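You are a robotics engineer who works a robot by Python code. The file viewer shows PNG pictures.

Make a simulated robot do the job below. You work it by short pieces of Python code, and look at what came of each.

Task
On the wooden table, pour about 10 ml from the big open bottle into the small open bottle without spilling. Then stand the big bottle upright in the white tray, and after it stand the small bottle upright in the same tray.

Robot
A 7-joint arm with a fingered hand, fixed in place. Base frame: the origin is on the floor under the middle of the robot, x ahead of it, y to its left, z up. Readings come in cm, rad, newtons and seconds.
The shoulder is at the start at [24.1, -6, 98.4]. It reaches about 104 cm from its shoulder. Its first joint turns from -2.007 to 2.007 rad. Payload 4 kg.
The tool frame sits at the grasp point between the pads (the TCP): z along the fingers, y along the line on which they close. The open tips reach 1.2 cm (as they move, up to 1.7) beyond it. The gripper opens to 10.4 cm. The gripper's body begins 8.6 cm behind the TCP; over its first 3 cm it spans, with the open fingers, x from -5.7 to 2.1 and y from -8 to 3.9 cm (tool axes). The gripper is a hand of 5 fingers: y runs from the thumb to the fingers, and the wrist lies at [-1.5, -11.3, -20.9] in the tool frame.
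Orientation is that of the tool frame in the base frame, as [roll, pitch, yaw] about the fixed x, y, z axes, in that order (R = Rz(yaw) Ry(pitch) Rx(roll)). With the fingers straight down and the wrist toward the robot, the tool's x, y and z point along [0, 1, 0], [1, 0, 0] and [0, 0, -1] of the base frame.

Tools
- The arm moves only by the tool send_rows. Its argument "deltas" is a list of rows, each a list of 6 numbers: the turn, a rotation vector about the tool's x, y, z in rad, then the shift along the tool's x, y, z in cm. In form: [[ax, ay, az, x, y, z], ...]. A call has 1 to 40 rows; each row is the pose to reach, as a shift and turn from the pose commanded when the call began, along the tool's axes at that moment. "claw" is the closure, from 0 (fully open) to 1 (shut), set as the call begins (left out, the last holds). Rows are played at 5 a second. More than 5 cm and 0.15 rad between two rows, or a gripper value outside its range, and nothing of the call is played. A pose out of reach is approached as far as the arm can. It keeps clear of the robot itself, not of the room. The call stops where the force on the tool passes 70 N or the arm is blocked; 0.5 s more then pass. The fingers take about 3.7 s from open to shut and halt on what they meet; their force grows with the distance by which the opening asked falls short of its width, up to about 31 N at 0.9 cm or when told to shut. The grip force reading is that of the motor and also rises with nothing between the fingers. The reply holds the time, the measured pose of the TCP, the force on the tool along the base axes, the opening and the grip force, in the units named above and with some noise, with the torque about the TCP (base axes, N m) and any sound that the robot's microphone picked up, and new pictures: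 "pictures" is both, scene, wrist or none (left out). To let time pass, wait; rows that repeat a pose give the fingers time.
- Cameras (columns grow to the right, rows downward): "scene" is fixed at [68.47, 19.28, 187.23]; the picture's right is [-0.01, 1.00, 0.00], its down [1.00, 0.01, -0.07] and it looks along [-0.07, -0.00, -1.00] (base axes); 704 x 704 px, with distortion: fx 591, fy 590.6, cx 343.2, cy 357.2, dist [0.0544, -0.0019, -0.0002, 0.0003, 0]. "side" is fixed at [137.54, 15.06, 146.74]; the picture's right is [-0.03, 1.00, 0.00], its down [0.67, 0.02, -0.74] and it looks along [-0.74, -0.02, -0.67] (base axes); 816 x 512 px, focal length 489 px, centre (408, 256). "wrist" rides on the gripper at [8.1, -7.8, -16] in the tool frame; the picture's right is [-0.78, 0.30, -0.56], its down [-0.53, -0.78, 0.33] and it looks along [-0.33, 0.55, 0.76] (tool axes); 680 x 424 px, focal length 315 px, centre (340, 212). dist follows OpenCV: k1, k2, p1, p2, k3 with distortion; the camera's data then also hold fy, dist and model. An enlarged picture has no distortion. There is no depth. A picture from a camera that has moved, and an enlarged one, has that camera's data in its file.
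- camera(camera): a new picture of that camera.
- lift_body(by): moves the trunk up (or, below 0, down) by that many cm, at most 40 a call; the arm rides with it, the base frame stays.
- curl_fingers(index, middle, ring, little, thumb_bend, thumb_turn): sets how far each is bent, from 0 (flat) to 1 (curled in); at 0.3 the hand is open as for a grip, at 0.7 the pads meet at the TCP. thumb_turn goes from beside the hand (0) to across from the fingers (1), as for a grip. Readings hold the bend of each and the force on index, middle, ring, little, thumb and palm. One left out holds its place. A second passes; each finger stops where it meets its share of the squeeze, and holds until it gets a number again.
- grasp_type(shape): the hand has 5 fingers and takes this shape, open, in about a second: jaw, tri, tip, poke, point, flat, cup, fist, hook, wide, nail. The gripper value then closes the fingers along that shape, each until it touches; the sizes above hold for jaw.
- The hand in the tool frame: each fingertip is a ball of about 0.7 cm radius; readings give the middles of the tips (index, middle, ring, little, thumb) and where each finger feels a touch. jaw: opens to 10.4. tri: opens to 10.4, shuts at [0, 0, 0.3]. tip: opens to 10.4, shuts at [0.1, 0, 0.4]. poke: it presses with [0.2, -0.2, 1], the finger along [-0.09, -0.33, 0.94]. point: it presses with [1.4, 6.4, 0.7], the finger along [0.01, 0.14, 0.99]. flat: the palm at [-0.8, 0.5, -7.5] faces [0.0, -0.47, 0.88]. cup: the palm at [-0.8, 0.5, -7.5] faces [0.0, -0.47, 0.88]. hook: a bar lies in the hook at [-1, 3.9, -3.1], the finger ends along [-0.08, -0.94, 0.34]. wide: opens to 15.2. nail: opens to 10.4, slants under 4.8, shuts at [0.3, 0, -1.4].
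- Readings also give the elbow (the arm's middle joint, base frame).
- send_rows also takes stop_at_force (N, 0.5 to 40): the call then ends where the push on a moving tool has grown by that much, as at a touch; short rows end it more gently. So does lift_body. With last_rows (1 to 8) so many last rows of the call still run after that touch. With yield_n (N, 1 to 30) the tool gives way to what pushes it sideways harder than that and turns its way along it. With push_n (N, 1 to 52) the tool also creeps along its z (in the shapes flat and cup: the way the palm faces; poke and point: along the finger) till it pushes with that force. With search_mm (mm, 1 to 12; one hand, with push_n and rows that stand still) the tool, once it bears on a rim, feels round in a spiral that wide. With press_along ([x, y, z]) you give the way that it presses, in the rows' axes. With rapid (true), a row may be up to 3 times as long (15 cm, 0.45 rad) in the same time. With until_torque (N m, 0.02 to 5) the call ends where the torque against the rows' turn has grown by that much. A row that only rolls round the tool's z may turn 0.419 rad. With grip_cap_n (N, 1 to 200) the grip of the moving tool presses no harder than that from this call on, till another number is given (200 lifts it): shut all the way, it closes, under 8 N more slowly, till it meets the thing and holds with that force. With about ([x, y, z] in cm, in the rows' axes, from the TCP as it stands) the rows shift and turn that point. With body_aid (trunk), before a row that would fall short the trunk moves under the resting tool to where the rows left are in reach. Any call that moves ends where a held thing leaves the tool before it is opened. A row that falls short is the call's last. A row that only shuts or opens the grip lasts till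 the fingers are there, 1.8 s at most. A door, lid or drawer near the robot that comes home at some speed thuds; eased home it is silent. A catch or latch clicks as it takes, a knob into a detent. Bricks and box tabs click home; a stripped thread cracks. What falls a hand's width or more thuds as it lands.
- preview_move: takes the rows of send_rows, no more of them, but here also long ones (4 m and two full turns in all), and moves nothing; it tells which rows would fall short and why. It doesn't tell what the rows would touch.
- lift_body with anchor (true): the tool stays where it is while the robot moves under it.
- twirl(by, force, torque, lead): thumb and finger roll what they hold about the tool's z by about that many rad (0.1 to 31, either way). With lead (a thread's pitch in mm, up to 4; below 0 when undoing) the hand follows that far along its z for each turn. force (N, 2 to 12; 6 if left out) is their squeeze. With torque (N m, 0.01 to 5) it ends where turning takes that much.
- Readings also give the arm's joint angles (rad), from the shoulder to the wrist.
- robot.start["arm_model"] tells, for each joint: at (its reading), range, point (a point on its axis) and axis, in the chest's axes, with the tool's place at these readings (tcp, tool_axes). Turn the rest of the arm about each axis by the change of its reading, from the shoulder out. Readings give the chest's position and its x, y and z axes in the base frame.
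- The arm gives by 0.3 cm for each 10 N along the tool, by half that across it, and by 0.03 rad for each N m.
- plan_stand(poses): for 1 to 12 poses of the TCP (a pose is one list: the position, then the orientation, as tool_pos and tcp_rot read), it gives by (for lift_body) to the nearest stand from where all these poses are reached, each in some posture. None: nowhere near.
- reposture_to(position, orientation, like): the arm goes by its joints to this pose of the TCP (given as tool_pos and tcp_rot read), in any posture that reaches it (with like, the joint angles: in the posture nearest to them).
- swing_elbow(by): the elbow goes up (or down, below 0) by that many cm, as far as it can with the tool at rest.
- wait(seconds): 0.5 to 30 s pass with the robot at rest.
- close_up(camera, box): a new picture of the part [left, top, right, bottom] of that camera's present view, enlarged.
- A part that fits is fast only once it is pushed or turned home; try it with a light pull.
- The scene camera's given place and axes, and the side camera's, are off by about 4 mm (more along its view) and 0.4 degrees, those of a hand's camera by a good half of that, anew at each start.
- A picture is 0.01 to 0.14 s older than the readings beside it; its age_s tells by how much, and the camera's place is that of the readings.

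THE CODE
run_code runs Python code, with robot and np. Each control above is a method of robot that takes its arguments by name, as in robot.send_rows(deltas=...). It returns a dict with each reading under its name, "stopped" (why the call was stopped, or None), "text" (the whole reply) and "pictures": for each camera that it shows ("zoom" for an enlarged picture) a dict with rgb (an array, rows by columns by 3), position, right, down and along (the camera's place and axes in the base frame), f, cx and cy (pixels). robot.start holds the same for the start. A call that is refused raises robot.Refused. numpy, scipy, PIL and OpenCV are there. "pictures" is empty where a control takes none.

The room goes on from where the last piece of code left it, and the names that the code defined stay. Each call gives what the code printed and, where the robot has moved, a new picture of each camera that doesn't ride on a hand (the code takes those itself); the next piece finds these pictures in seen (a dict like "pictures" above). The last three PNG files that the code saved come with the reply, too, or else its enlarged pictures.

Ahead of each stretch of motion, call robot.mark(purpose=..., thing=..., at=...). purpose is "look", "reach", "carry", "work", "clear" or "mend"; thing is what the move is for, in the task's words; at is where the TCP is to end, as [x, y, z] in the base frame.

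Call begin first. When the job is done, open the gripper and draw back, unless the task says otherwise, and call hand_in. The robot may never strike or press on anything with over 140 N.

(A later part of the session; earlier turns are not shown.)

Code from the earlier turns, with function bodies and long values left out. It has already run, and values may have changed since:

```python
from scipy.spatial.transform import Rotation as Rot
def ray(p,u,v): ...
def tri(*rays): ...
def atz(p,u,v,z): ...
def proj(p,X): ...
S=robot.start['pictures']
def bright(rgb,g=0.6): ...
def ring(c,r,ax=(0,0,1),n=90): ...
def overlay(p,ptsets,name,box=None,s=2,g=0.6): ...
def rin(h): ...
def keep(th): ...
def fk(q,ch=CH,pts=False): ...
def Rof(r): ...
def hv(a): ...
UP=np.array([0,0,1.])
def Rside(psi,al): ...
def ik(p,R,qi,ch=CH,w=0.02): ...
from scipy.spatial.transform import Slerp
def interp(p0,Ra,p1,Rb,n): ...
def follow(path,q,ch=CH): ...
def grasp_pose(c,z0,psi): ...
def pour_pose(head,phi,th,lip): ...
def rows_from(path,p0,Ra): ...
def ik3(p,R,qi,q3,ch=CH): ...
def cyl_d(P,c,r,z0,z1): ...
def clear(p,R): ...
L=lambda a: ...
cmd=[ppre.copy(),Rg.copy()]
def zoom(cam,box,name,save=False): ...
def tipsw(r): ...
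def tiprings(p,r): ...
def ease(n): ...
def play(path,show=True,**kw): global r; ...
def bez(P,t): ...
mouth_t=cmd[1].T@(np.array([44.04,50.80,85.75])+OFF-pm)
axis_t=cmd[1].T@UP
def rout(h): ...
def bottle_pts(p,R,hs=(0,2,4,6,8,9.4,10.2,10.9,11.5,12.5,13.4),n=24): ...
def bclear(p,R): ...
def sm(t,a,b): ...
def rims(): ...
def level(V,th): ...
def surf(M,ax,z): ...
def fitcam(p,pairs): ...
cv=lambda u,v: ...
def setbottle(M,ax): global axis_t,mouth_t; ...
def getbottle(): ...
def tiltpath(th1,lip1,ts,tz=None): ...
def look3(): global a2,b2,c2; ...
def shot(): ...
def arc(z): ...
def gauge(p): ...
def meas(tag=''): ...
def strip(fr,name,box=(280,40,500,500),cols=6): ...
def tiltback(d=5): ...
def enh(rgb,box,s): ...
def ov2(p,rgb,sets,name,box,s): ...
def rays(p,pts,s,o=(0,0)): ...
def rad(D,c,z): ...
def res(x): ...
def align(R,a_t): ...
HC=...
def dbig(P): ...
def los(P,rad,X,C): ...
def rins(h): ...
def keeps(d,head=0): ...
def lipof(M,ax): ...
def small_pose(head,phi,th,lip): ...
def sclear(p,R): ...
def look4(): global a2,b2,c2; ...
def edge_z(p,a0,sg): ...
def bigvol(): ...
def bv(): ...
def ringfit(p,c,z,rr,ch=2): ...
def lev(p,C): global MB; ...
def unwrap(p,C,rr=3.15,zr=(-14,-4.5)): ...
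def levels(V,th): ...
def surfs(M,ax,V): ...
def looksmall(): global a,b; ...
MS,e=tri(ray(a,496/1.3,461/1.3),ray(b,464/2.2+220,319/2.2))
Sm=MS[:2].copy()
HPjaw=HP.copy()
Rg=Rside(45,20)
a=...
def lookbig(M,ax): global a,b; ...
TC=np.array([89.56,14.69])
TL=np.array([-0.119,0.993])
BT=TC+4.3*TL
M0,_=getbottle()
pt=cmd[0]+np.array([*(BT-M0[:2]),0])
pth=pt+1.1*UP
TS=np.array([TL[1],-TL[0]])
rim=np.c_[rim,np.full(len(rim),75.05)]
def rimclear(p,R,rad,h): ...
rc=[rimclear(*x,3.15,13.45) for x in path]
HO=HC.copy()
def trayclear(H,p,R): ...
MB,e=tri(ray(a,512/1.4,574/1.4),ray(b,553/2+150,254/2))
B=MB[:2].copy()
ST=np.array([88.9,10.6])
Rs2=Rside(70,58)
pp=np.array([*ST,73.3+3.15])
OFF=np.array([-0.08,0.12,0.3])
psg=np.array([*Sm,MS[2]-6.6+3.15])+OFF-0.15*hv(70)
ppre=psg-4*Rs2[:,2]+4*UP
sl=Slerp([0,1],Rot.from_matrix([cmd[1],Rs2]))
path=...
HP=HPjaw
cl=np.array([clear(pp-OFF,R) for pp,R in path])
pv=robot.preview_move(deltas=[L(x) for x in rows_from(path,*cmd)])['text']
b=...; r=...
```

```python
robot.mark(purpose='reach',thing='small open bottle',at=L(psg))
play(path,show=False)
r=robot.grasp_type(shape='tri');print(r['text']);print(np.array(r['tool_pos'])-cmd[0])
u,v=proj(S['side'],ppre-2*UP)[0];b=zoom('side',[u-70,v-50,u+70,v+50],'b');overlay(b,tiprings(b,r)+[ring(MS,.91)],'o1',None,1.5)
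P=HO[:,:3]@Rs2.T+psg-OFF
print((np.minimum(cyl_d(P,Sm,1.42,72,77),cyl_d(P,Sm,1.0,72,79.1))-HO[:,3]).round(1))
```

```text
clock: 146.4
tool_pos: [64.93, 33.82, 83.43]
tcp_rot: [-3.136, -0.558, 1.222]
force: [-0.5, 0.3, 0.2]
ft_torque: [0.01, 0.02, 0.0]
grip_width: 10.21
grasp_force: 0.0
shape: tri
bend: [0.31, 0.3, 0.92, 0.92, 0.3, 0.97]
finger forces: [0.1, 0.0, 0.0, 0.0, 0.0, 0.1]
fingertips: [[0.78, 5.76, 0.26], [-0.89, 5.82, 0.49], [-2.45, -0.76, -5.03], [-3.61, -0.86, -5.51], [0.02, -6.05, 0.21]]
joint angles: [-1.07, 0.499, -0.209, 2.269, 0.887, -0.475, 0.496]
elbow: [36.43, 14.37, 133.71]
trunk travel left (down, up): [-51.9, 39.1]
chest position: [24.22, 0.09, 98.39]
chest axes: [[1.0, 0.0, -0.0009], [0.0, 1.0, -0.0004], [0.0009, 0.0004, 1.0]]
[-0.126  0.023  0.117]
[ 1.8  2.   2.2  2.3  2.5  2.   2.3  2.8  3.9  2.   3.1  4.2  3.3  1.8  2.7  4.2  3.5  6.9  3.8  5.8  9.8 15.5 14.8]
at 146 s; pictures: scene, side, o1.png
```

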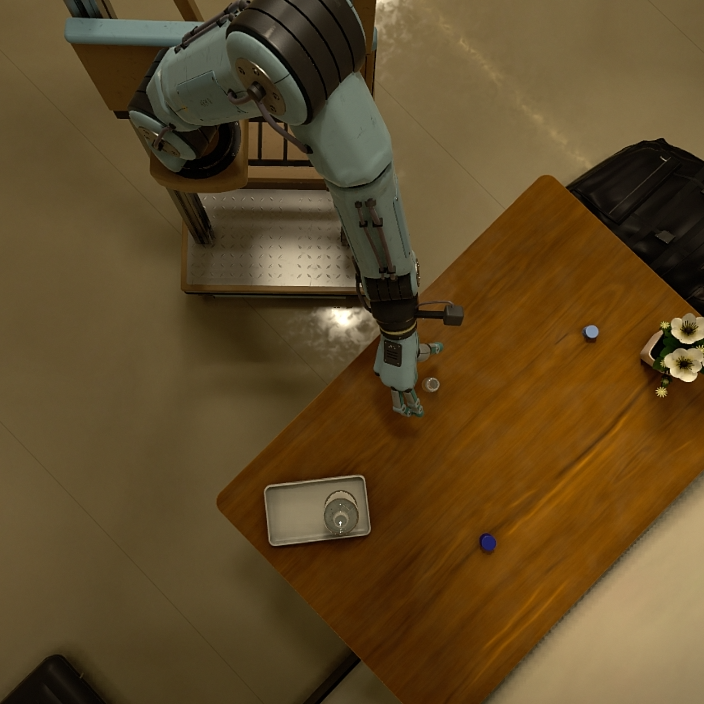

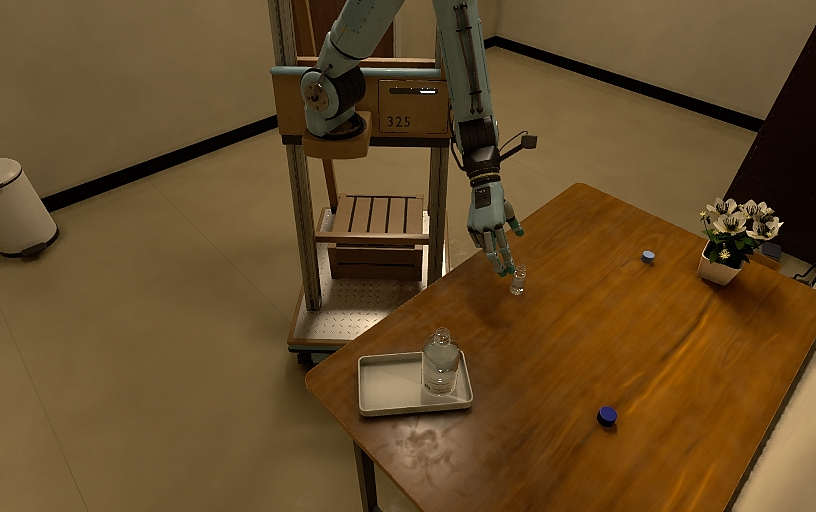

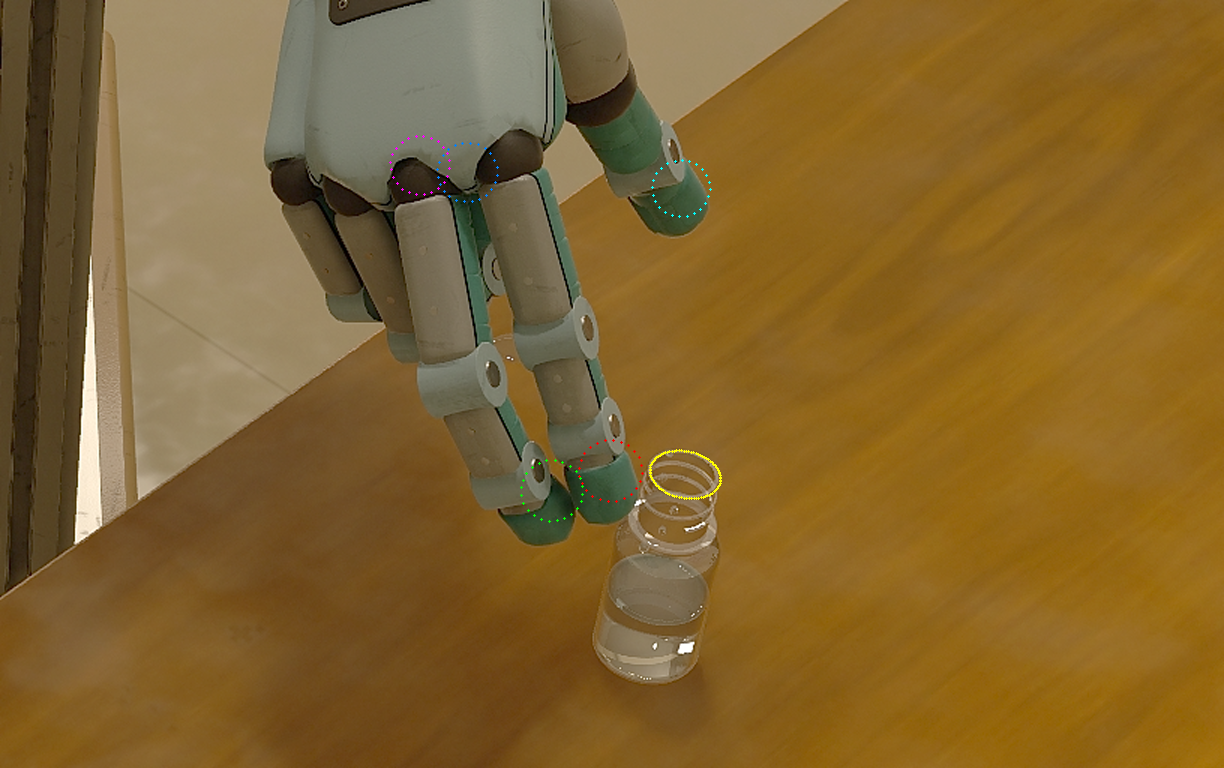

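```python
psc=psg+[0.1,0,-0.03]
path=[(bez([cmd[0],psc-2*Rs2[:,2]+1*UP,psc],t),Rs2) for t in ease(9)]
play(path,claw=0.38,show=False);print(r['tool_pos'],r['finger forces'])
if r['stopped'] is None and max(r['finger forces'])<0.6:
    play([(psc,Rs2)]*2,claw=1.0,grip_cap_n=9)
setbottle(MS,UP);looksmall()
c=zoom('wrist',[250,190,420,320],'c');overlay(c,[],'o3',None,1.5)
```

```text
[65.56, 36.04, 75.93] [0.1, 0.0, 0.0, 0.0, 0.0, 0.0]
clock: 151.7
tool_pos: [65.58, 36.03, 75.94]
tcp_rot: [-3.136, -0.558, 1.222]
force: [0.8, -0.5, 0.5]
mean force: [-0.02, 0.05, 0.11]
ft_torque: [-0.01, -0.01, -0.01]
grip_width: 2.01
grasp_force: 7.8
shape: tri
bend: [0.65, 0.63, 1.0, 1.0, 0.6, 1.0]
finger forces: [3.2, 4.4, 0.0, 0.1, 7.0, 0.0]
fingertips: [[0.83, 1.4, 0.43], [-0.84, 1.66, 0.36], [-2.49, -0.73, -6.3], [-3.67, -0.73, -6.94], [0.01, -2.13, 0.34]]
touch: [[0.58, 0.97, 0.19], [-0.66, 1.19, 0.49], -, -, [-0.07, -1.54, 0.24]]
joint angles: [-1.009, 0.696, -0.12, 2.199, 0.78, -0.586, 0.646]
elbow: [40.68, 19.37, 128.25]
joints allow a turn about the tool's z of: [0.349, -5.411]
trunk travel left (down, up): [-51.9, 39.1]
chest position: [24.22, 0.1, 98.38]
chest axes: [[1.0, 0.0, -0.0009], [0.0, 1.0, -0.0005], [0.0009, 0.0005, 1.0]]
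err [-0.3    0.241  0.049] [0.001 0.005 0.003]
at 152 s; pictures: scene, side, o1.png, o2.png, o3.png
```

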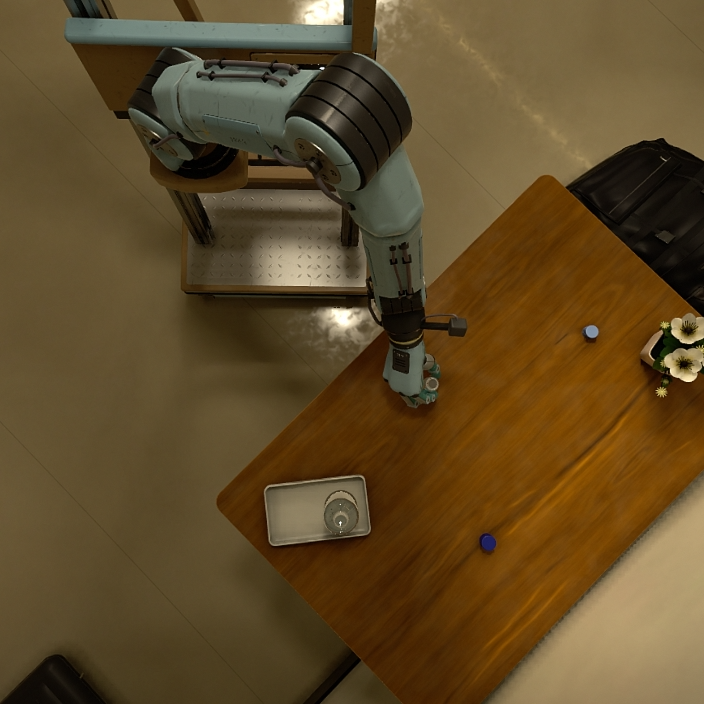

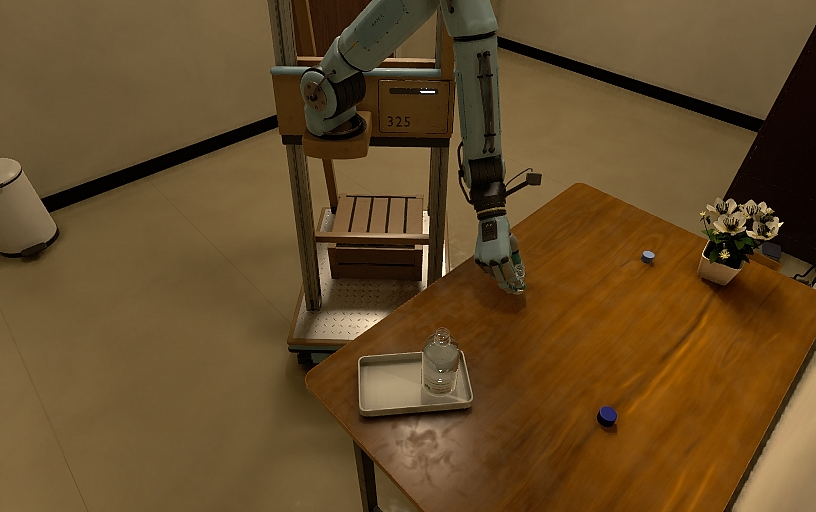

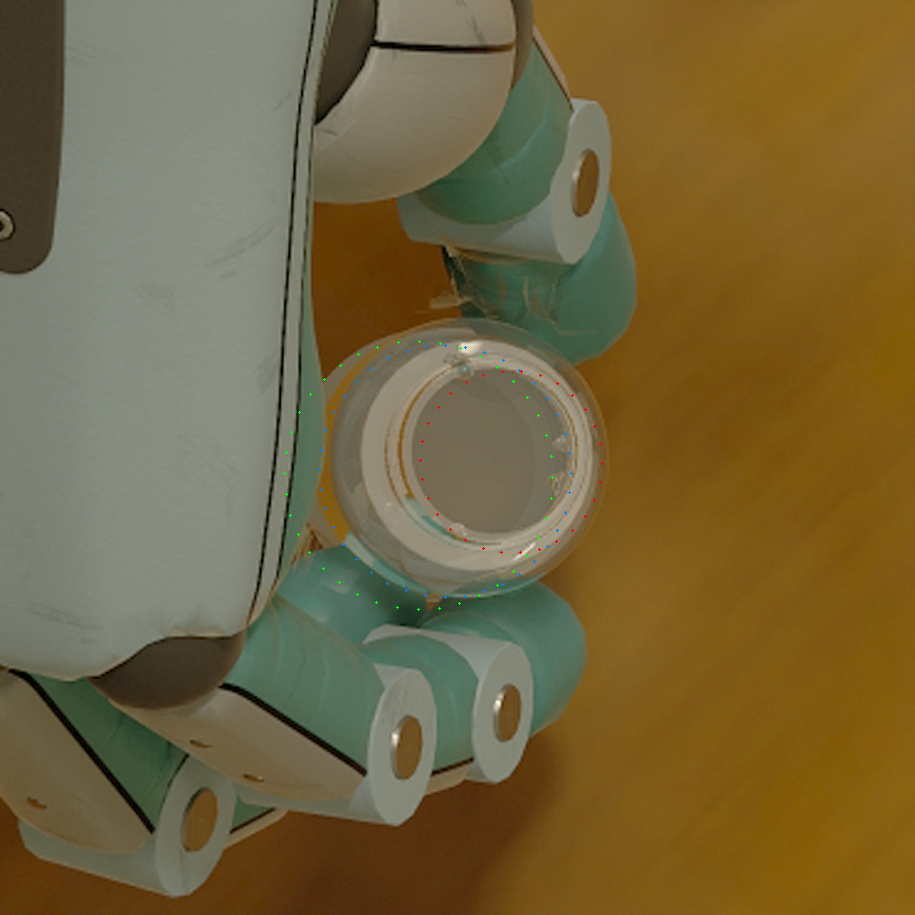

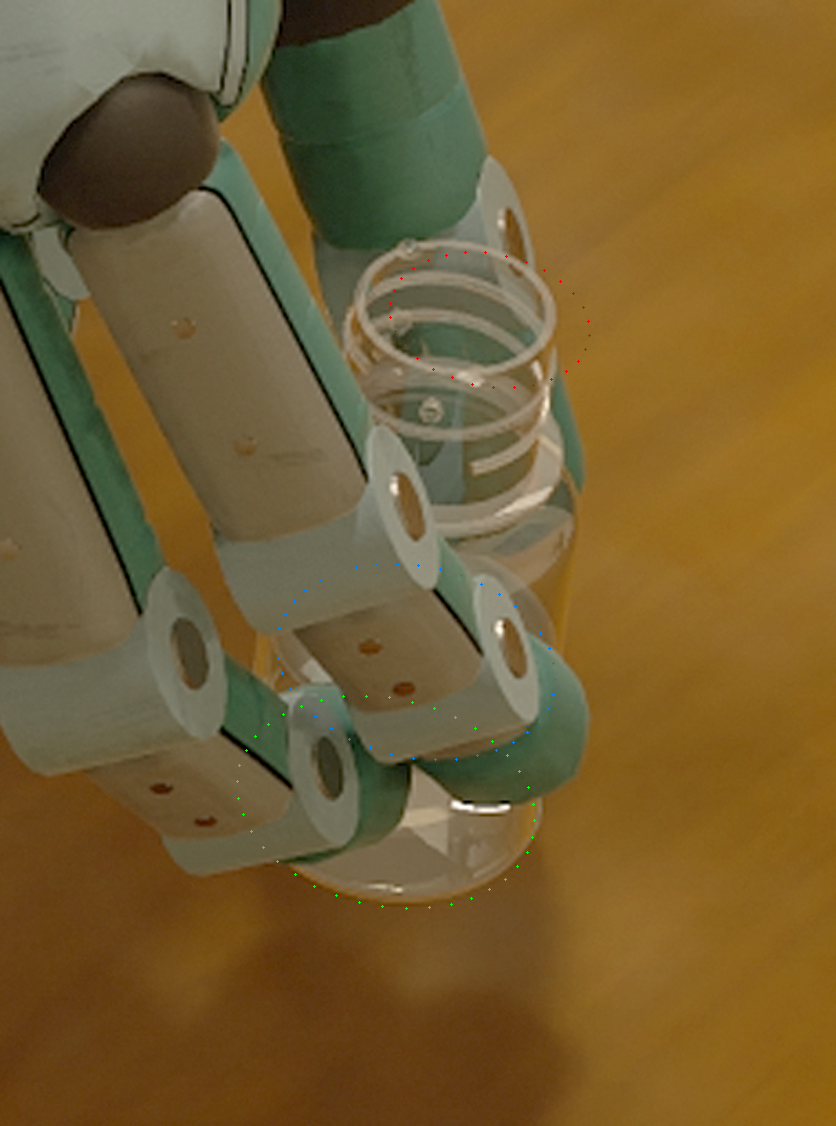

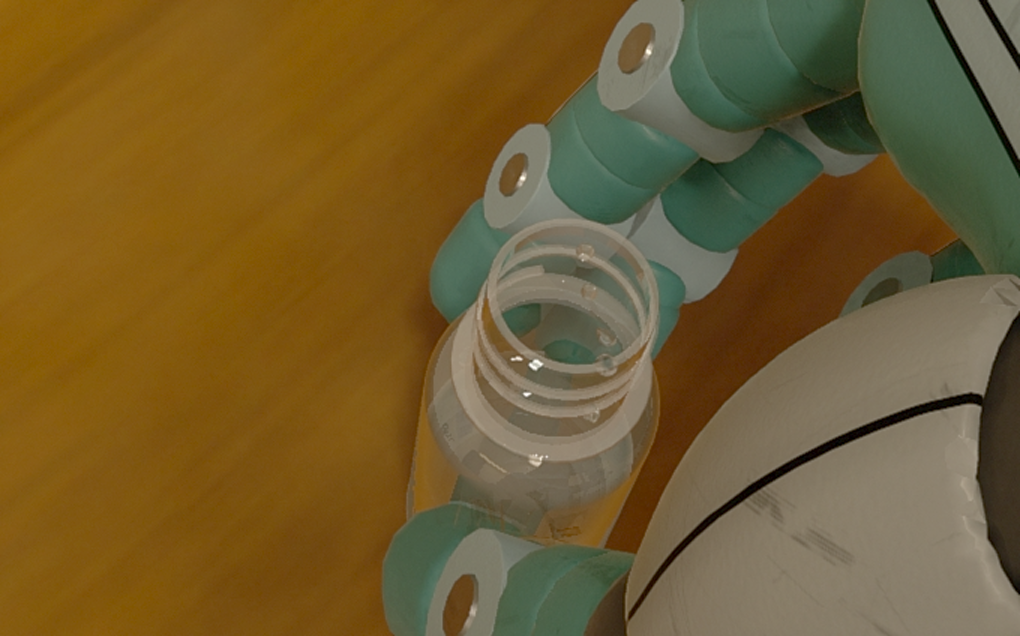

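```python
Mn,e=tri(ray(a,490/1.3,450/1.3),ray(b,455/2.2+220,309/2.2));Bn=MS+[-0.05,0.12,-6.40];axn=(Mn-Bn)/np.linalg.norm(Mn-Bn);print(Mn,axn)
setbottle(Mn,axn)
R5=align(cmd[1],axis_t);p5=np.array([*ST,80])+OFF-R5@mouth_t;p5[2]=cmd[0][2]+0.35;p5h=p5+0.8*UP
sl=Slerp([0,1],Rot.from_matrix([cmd[1],R5]))
path=[(bez([cmd[0],cmd[0]+7*UP,np.array([71,14,82]),np.array([84,7.5,84]),p5+[0,-0.5,7.5],p5+3.5*UP,p5h],t),sl(sm(t,0.1,0.8)).as_matrix()) for t in ease(26)]
print([rimclear(*x,1.42,6.6) for x in path]);tc=np.array([trayclear(HC,*x) for x in path]);print(tc.T)
pv=robot.preview_move(deltas=[L(x) for x in rows_from(path,*cmd)])['text'];print(pv)
if pv.startswith('every') and tc.min()>1.3 and min(rimclear(*x,1.42,6.6) for x in path)>1.3:
    robot.mark(purpose='carry',thing='small open bottle',at=L(p5))
    play(path,grip_cap_n=10)
    OFF=np.array([0.1,0.0,-0.2]);looksmall()
```

```text
[65.804 35.555 79.089] [-0.009 -0.058  0.998]
[19.6, 19.5, 19.3, 18.7, 17.6, 16.1, 14.3, 12.3, 10.5, 9.0, 7.4, 5.9, 4.6, 4.0, 3.7, 3.3, 2.9, 2.7, 2.6, 2.6, 2.6, 2.6, 2.6, 2.6, 2.6, 2.6]
[[14.7 14.8 14.7 14.4 13.8 13.  12.  10.8  9.8  8.8  7.9  7.1  6.4  6.   6.   5.8  5.3  4.8  4.3  3.8  3.3  2.9  2.6  2.3  2.2  2.2]
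 [18.7 18.6 18.4 17.8 16.8 15.3 13.4 11.2  9.2  7.5  6.2  5.1  4.6  4.4  4.4  4.6  4.7  4.6  4.3  4.1  4.   4.   3.9  3.9  3.9  3.9]]
every row is in reach
fingertips at the last pose, as now bent (base frame): [[90.4, 11.2, 77.1], [90.2, 9.7, 76.3], [86.3, 6.1, 81.3], [85.8, 4.9, 81.3], [86.8, 11.6, 76.7]]
clock: 157.2
tool_pos: [88.72, 10.76, 77.1]
tcp_rot: [3.134, -0.505, 1.227]
force: [-0.3, 0.4, -0.6]
ft_torque: [0.03, 0.04, 0.0]
grip_width: 2.1
grasp_force: 9.7
shape: tri
bend: [0.65, 0.63, 1.0, 1.0, 0.6, 1.0]
finger forces: [3.6, 5.2, 0.0, 0.0, 9.0, 0.0]
fingertips: [[0.89, 1.31, 0.26], [-0.9, 1.6, 0.39], [-2.42, -0.45, -6.61], [-3.75, -0.57, -7.08], [0.01, -2.13, 0.34]]
touch: [[0.61, 0.99, 0.18], [-0.69, 1.25, 0.44], -, -, [-0.05, -1.52, 0.17]]
joint angles: [-0.234, 0.738, -0.051, 1.972, -0.113, -0.374, 0.852]
elbow: [55.01, 1.17, 127.11]
joints allow a turn about the tool's z of: [3.316, -6.283]
trunk travel left (down, up): [-51.9, 39.1]
chest position: [24.25, 0.05, 98.37]
chest axes: [[1.0, 0.0, -0.0012], [0.0, 1.0, 0.0], [0.0012, 0.0, 1.0]]
err [-0.225  0.13   0.059] [0.006 0.003 0.001]
at 157 s; pictures: scene, side, o1.png, o2.png
```

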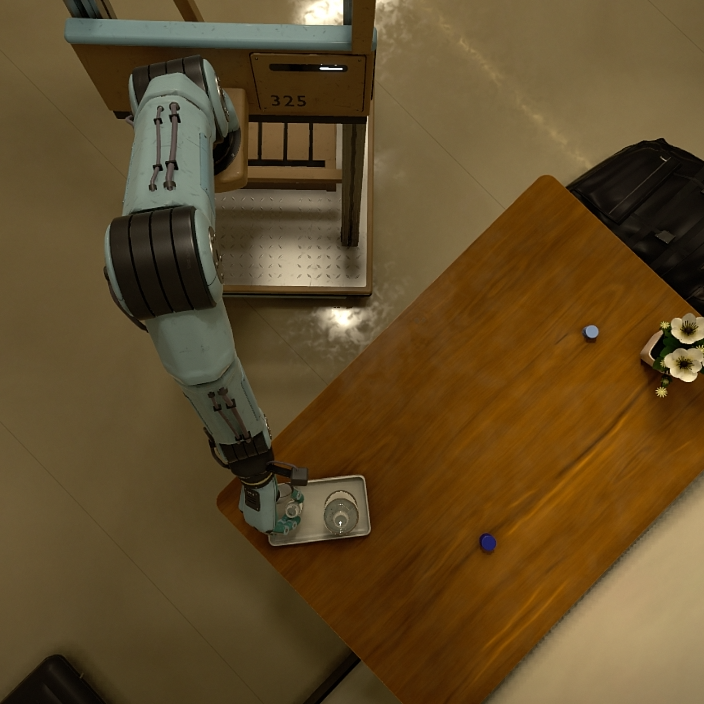

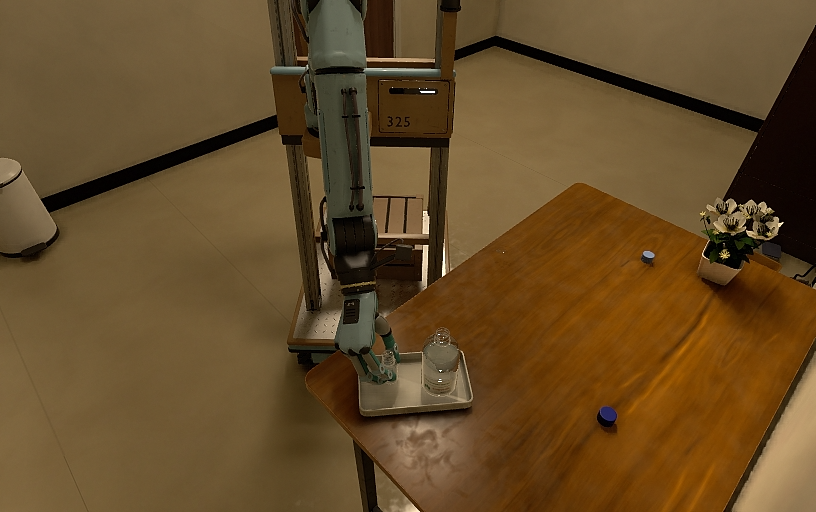

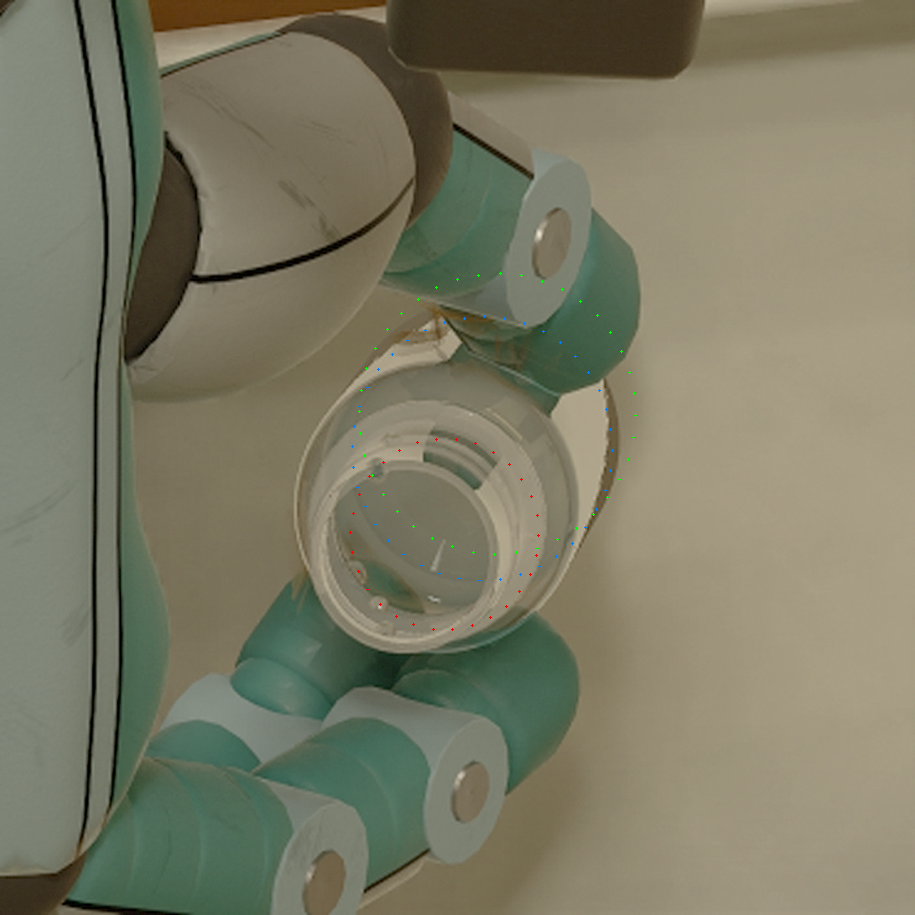

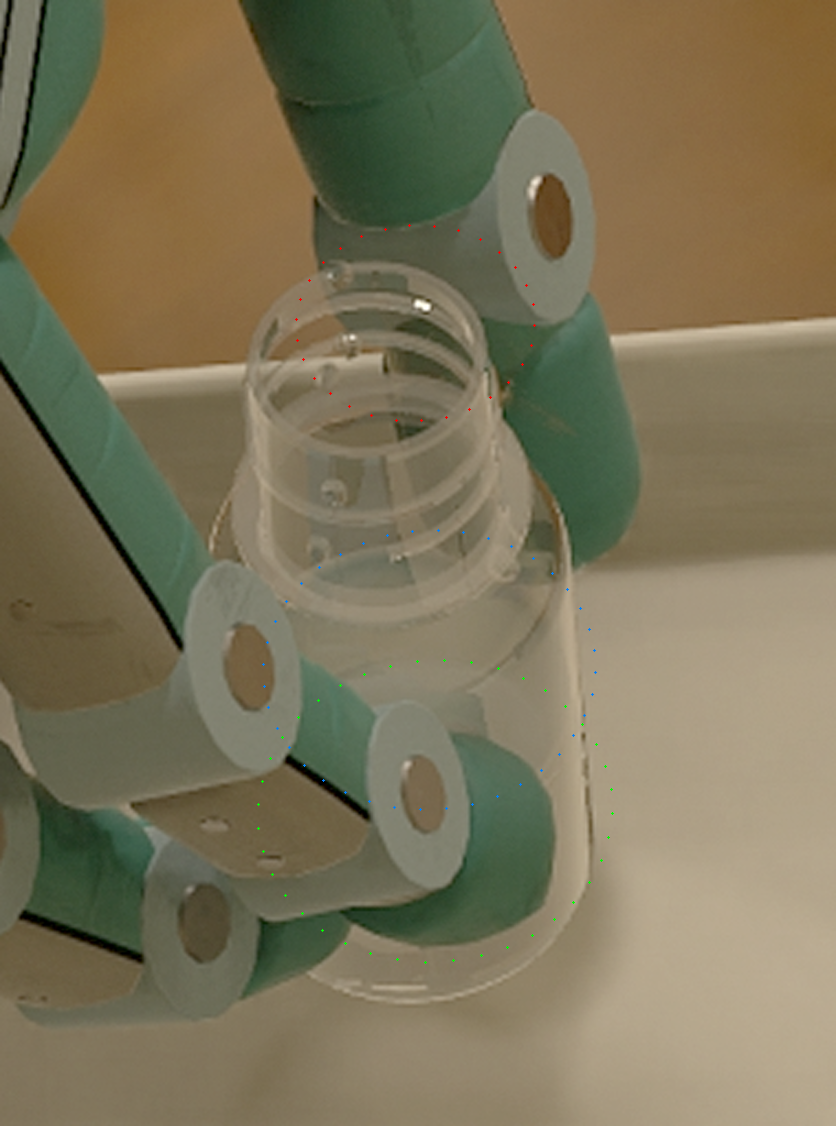

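```python
M,ax=getbottle();axn=np.array([0,-0.22,6.43]);axn/=np.linalg.norm(axn);setbottle(M+[0.25,-0.37,-0.1],axn)
R5=align(cmd[1],axis_t);sl=Slerp([0,1],Rot.from_matrix([cmd[1],R5]));c0=cmd[0].copy()
zs=[0.18,0.34,0.48,0.6,0.7,0.78,0.86,0.94,1.02,1.1,1.18,1.26]
play([(c0-z*UP,sl(min(1,(i+1)/2)).as_matrix()) for i,z in enumerate(zs)],stop_at_force=2.0)
if r['stopped']: cmd[0]=np.array([c0[0],c0[1],cmd[0][2]-0.03]);cmd[1]=R5
looksmall()
```

```text
STOPPED stopped in row 9: the force on the tool changed by as much as was asked; the commanded pose now lies on the row's line, as far along as the tool got
clock: 159.5
tool_pos: [88.78, 10.74, 76.22]
tcp_rot: [3.126, -0.472, 1.232]
force: [0.1, 0.1, 1.4]
ft_torque: [0.0, 0.05, 0.0]
grip_width: 2.05
grasp_force: 10.1
shape: tri
bend: [0.65, 0.64, 1.0, 1.0, 0.6, 1.0]
finger forces: [4.2, 5.8, 0.1, 0.0, 9.5, 0.0]
fingertips: [[0.81, 1.42, 0.28], [-0.9, 1.58, 0.32], [-2.42, -0.45, -6.61], [-3.75, -0.57, -7.08], [0.12, -2.09, 0.4]]
touch: [[0.71, 1.04, 0.17], [-0.78, 1.02, 0.35], -, -, [-0.15, -1.6, 0.19]]
joint angles: [-0.279, 0.752, -0.093, 1.965, -0.079, -0.37, 0.826]
elbow: [55.0, 2.34, 126.56]
joints allow a turn about the tool's z of: [3.142, -6.283]
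trunk travel left (down, up): [-51.9, 39.1]
chest position: [24.24, 0.06, 98.37]
chest axes: [[1.0, 0.0, -0.0011], [0.0, 1.0, 0.0], [0.0011, 0.0, 1.0]]
stopped in row 9: the force on the tool changed by as much as was asked; the commanded pose now lies on the row's line, as far along as the tool got
err [0. 0. 0.] [0. 0. 0.]
at 160 s; pictures: scene, side, o1.png, o2.png
```

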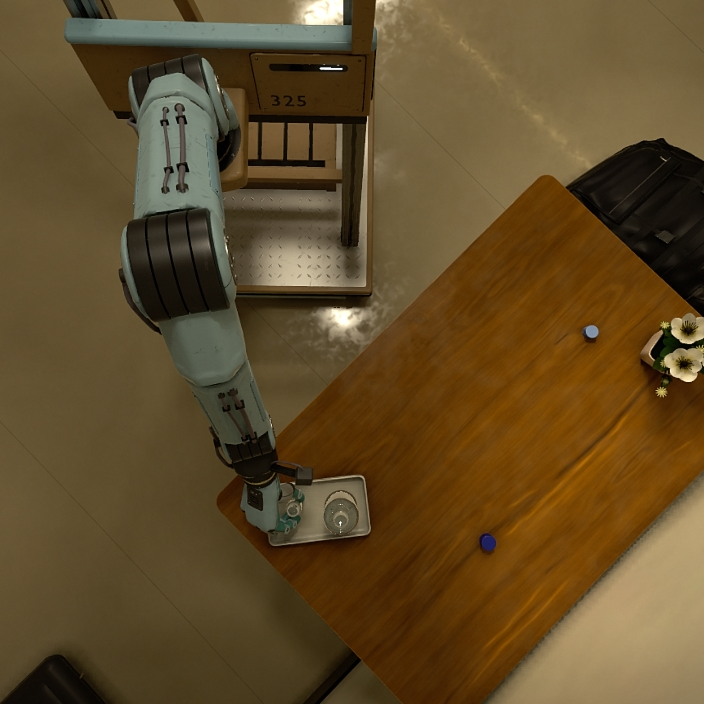

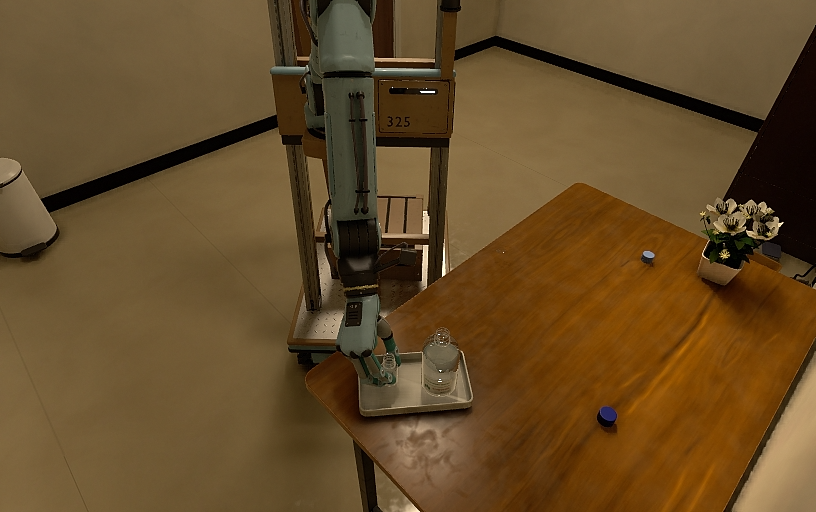

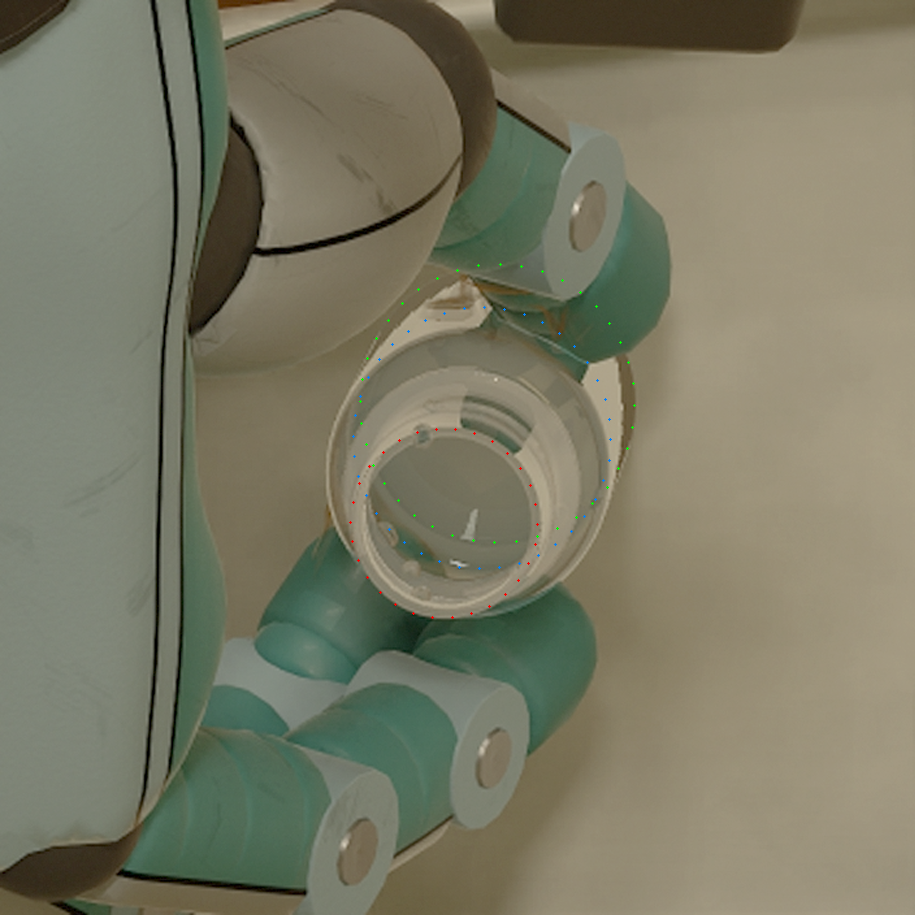

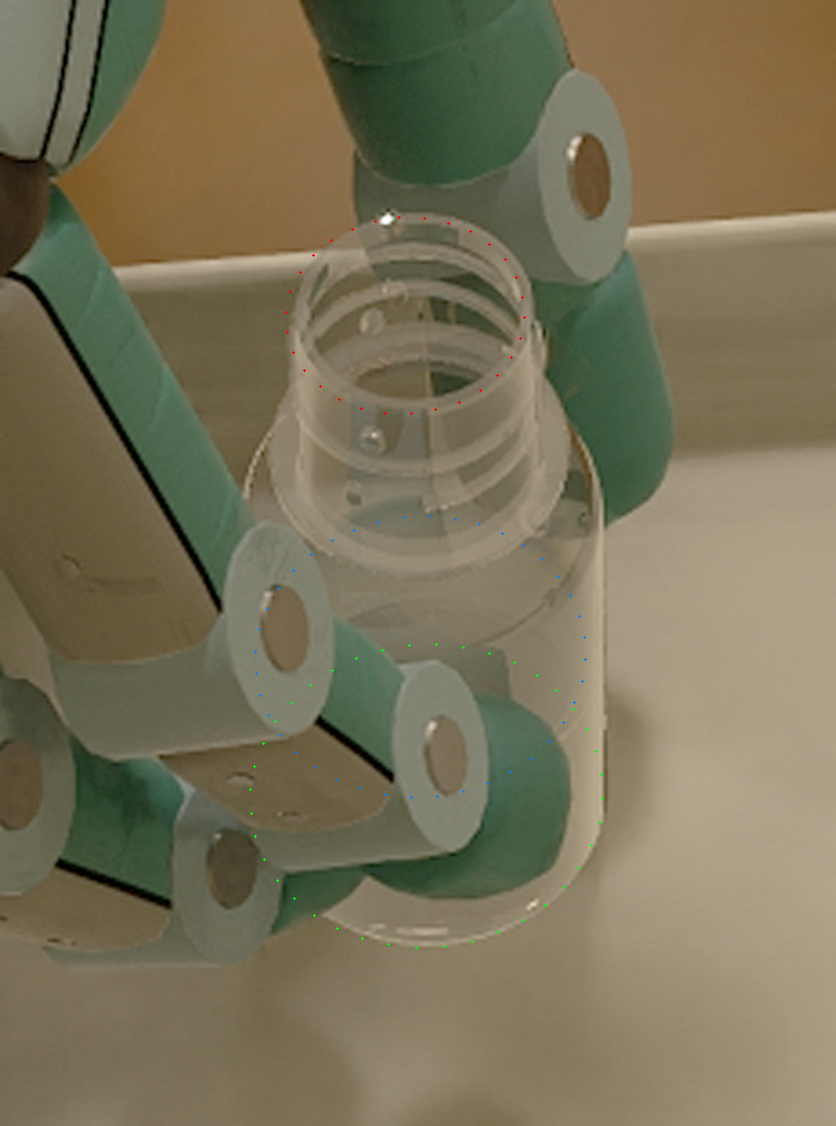

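```python
pend=cmd[0]+np.array([-10,-7,20])
robot.mark(purpose='clear',thing='small open bottle',at=L(pend))
MS,_=getbottle()
play([(cmd[0],cmd[1])]*2,claw=0.5,show=False);print(r['grip_width'],r['finger forces'])
if max(r['finger forces'])<0.5 and r['grip_width']>4.3:
    play([(bez([cmd[0],cmd[0]+6*UP-1.0*hv(70),cmd[0]+[-1,-3,15],pend],t),cmd[1]) for t in ease(14)],claw=0.0)
b=zoom('side',[340,315,490,425],'b');overlay(b,[],'o1',None,1.6,0.75)
u,v=proj(S['side'],MS-3.3*UP)[0];b2=zoom('side',[u-40,v-26,u+40,v+26],'b2')
ov2(b2,b2['rgb'],[ring(MS,.91,n=30),ring(MS-6.43*UP,1.42,n=36),ring(MS-4.45*UP,1.31,n=36)],'o2',[290,70,530,450],2.8)
a=zoom('scene',[240,290,510,560],'a');overlay(a,[],'o3',None,1.5)
```

```text
5.21 [0.1, 0.1, 0.1, 0.1, 0.1, 0.0]
clock: 164.8
tool_pos: [78.79, 3.85, 96.25]
tcp_rot: [3.12, -0.472, 1.234]
force: [-1.1, -0.7, -0.5]
ft_torque: [0.02, 0.02, 0.0]
grip_width: 9.68
grasp_force: 0.0
shape: tri
bend: [0.31, 0.3, 0.95, 0.96, 0.33, 0.97]
finger forces: [0.1, 0.0, 0.0, 0.0, 0.0, 0.0]
fingertips: [[0.94, 5.76, 0.27], [-0.92, 5.97, 0.39], [-2.43, -0.69, -5.61], [-3.69, -0.81, -6.23], [-0.02, -5.99, 0.23]]
joint angles: [0.169, 0.197, 0.286, 2.218, -0.279, -0.059, 0.876]
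elbow: [36.5, -6.68, 139.35]
joints allow a turn about the tool's z of: [0.0, -5.934]
trunk travel left (down, up): [-51.9, 39.1]
chest position: [24.3, -0.02, 98.38]
chest axes: [[1.0, 0.0, -0.0009], [0.0, 1.0, 0.0002], [0.0009, -0.0002, 1.0]]
err [-0.155  0.22   0.06 ] [0.005 0.002 0.002]
at 167 s; pictures: scene, side, o1.png, o2.png, o3.png
```

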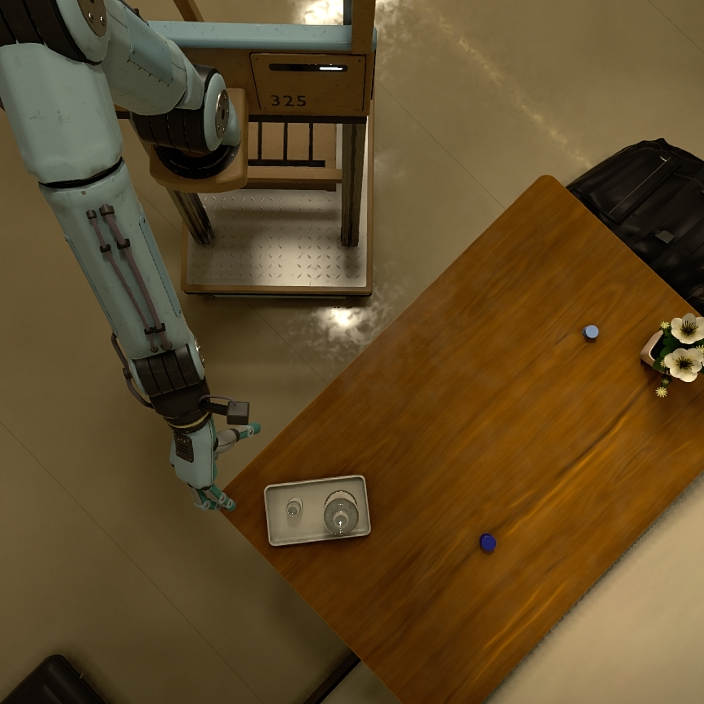

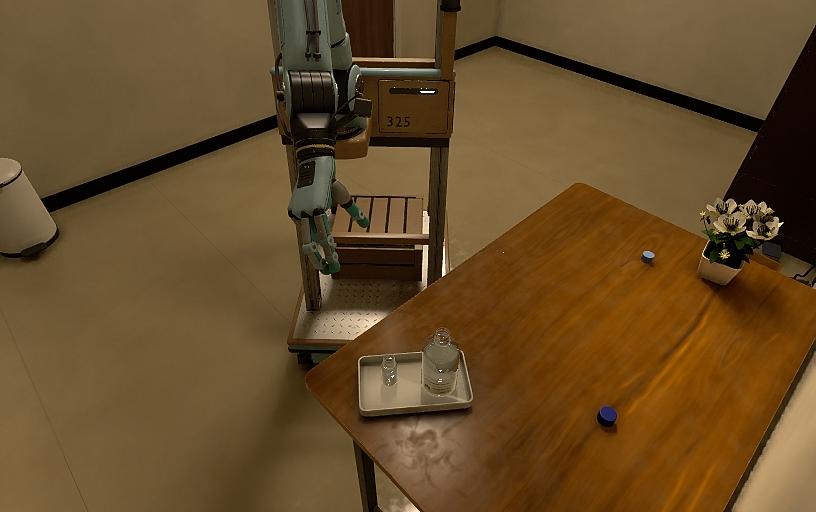

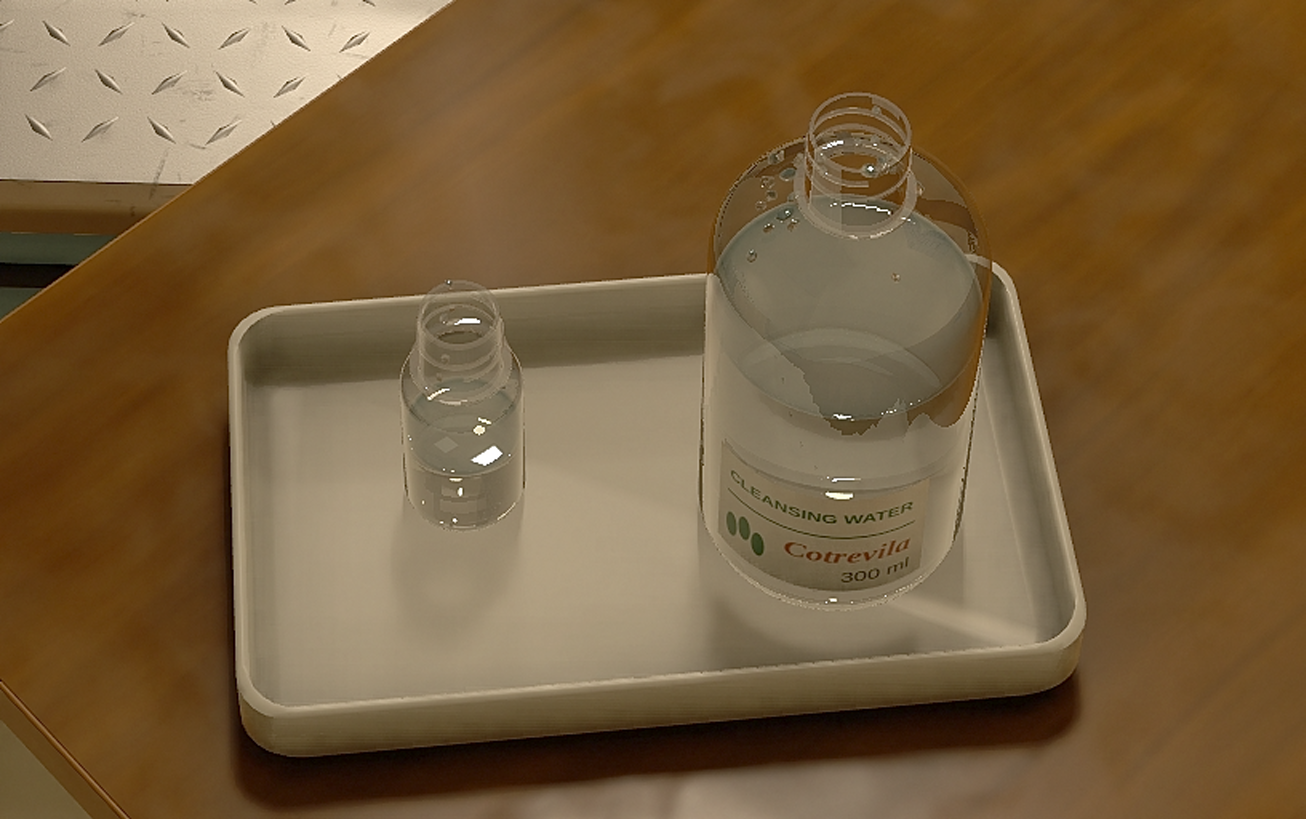

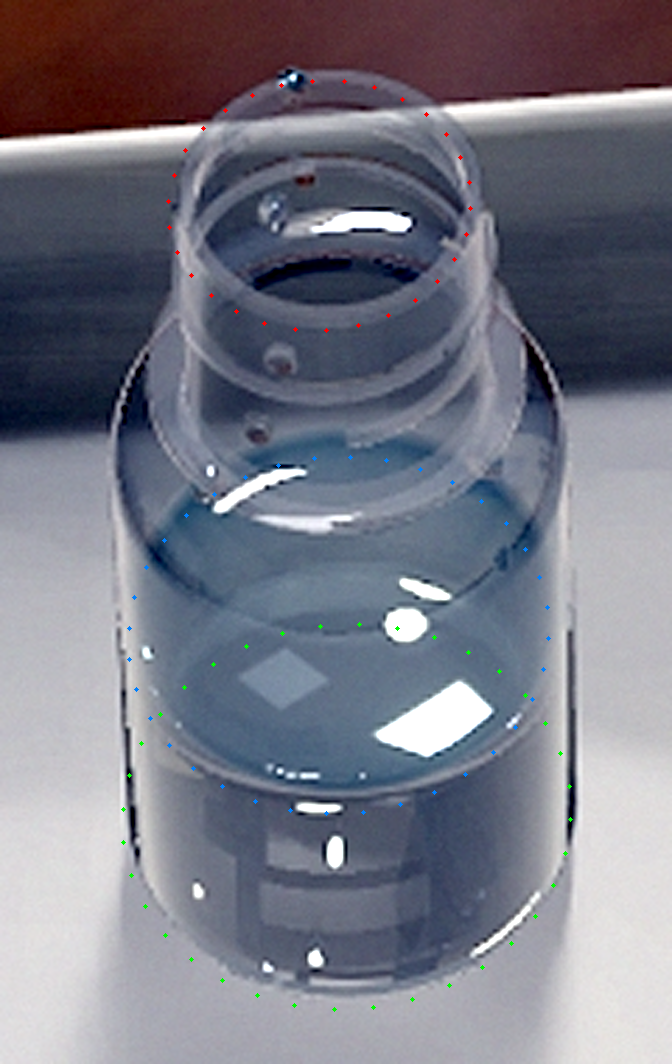

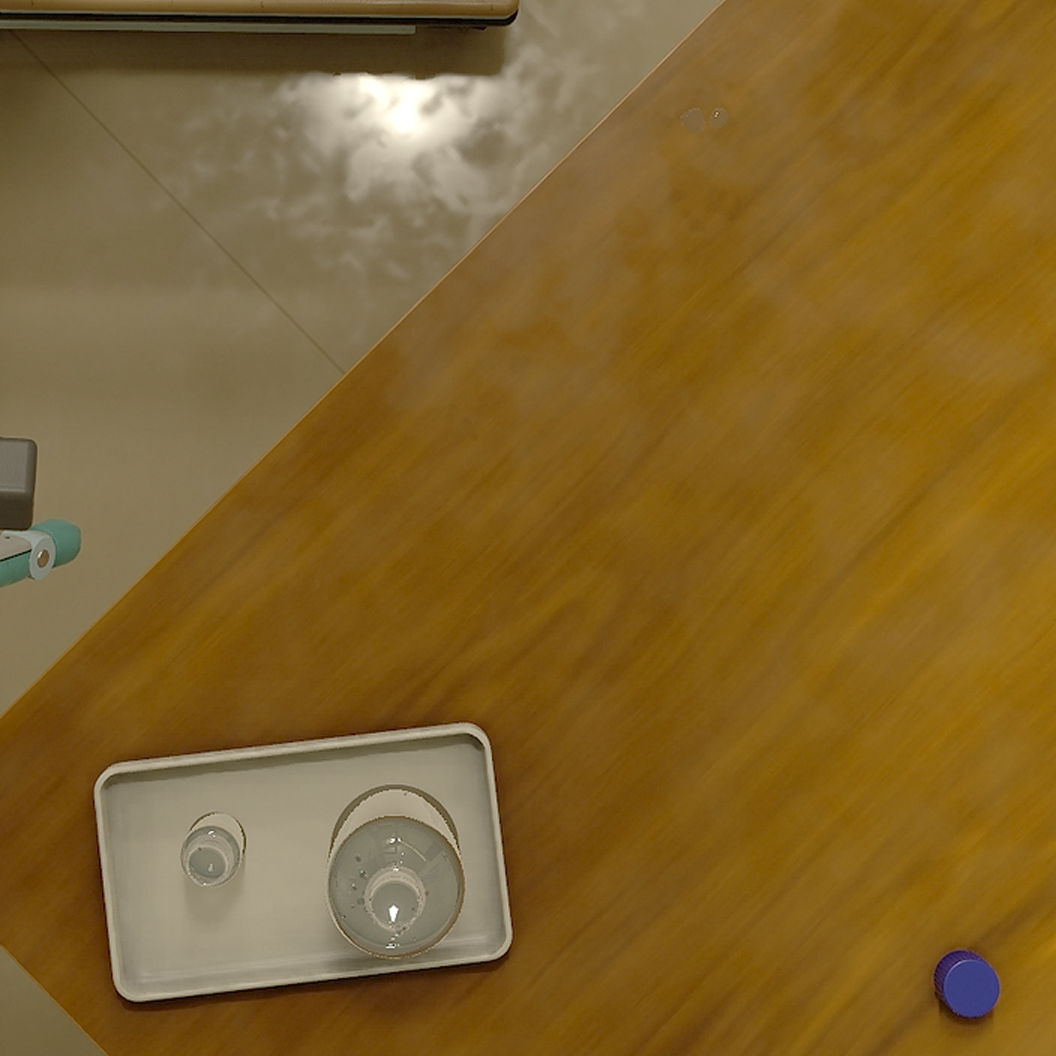

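Request:
hand_in()

```text
Handed in.
```

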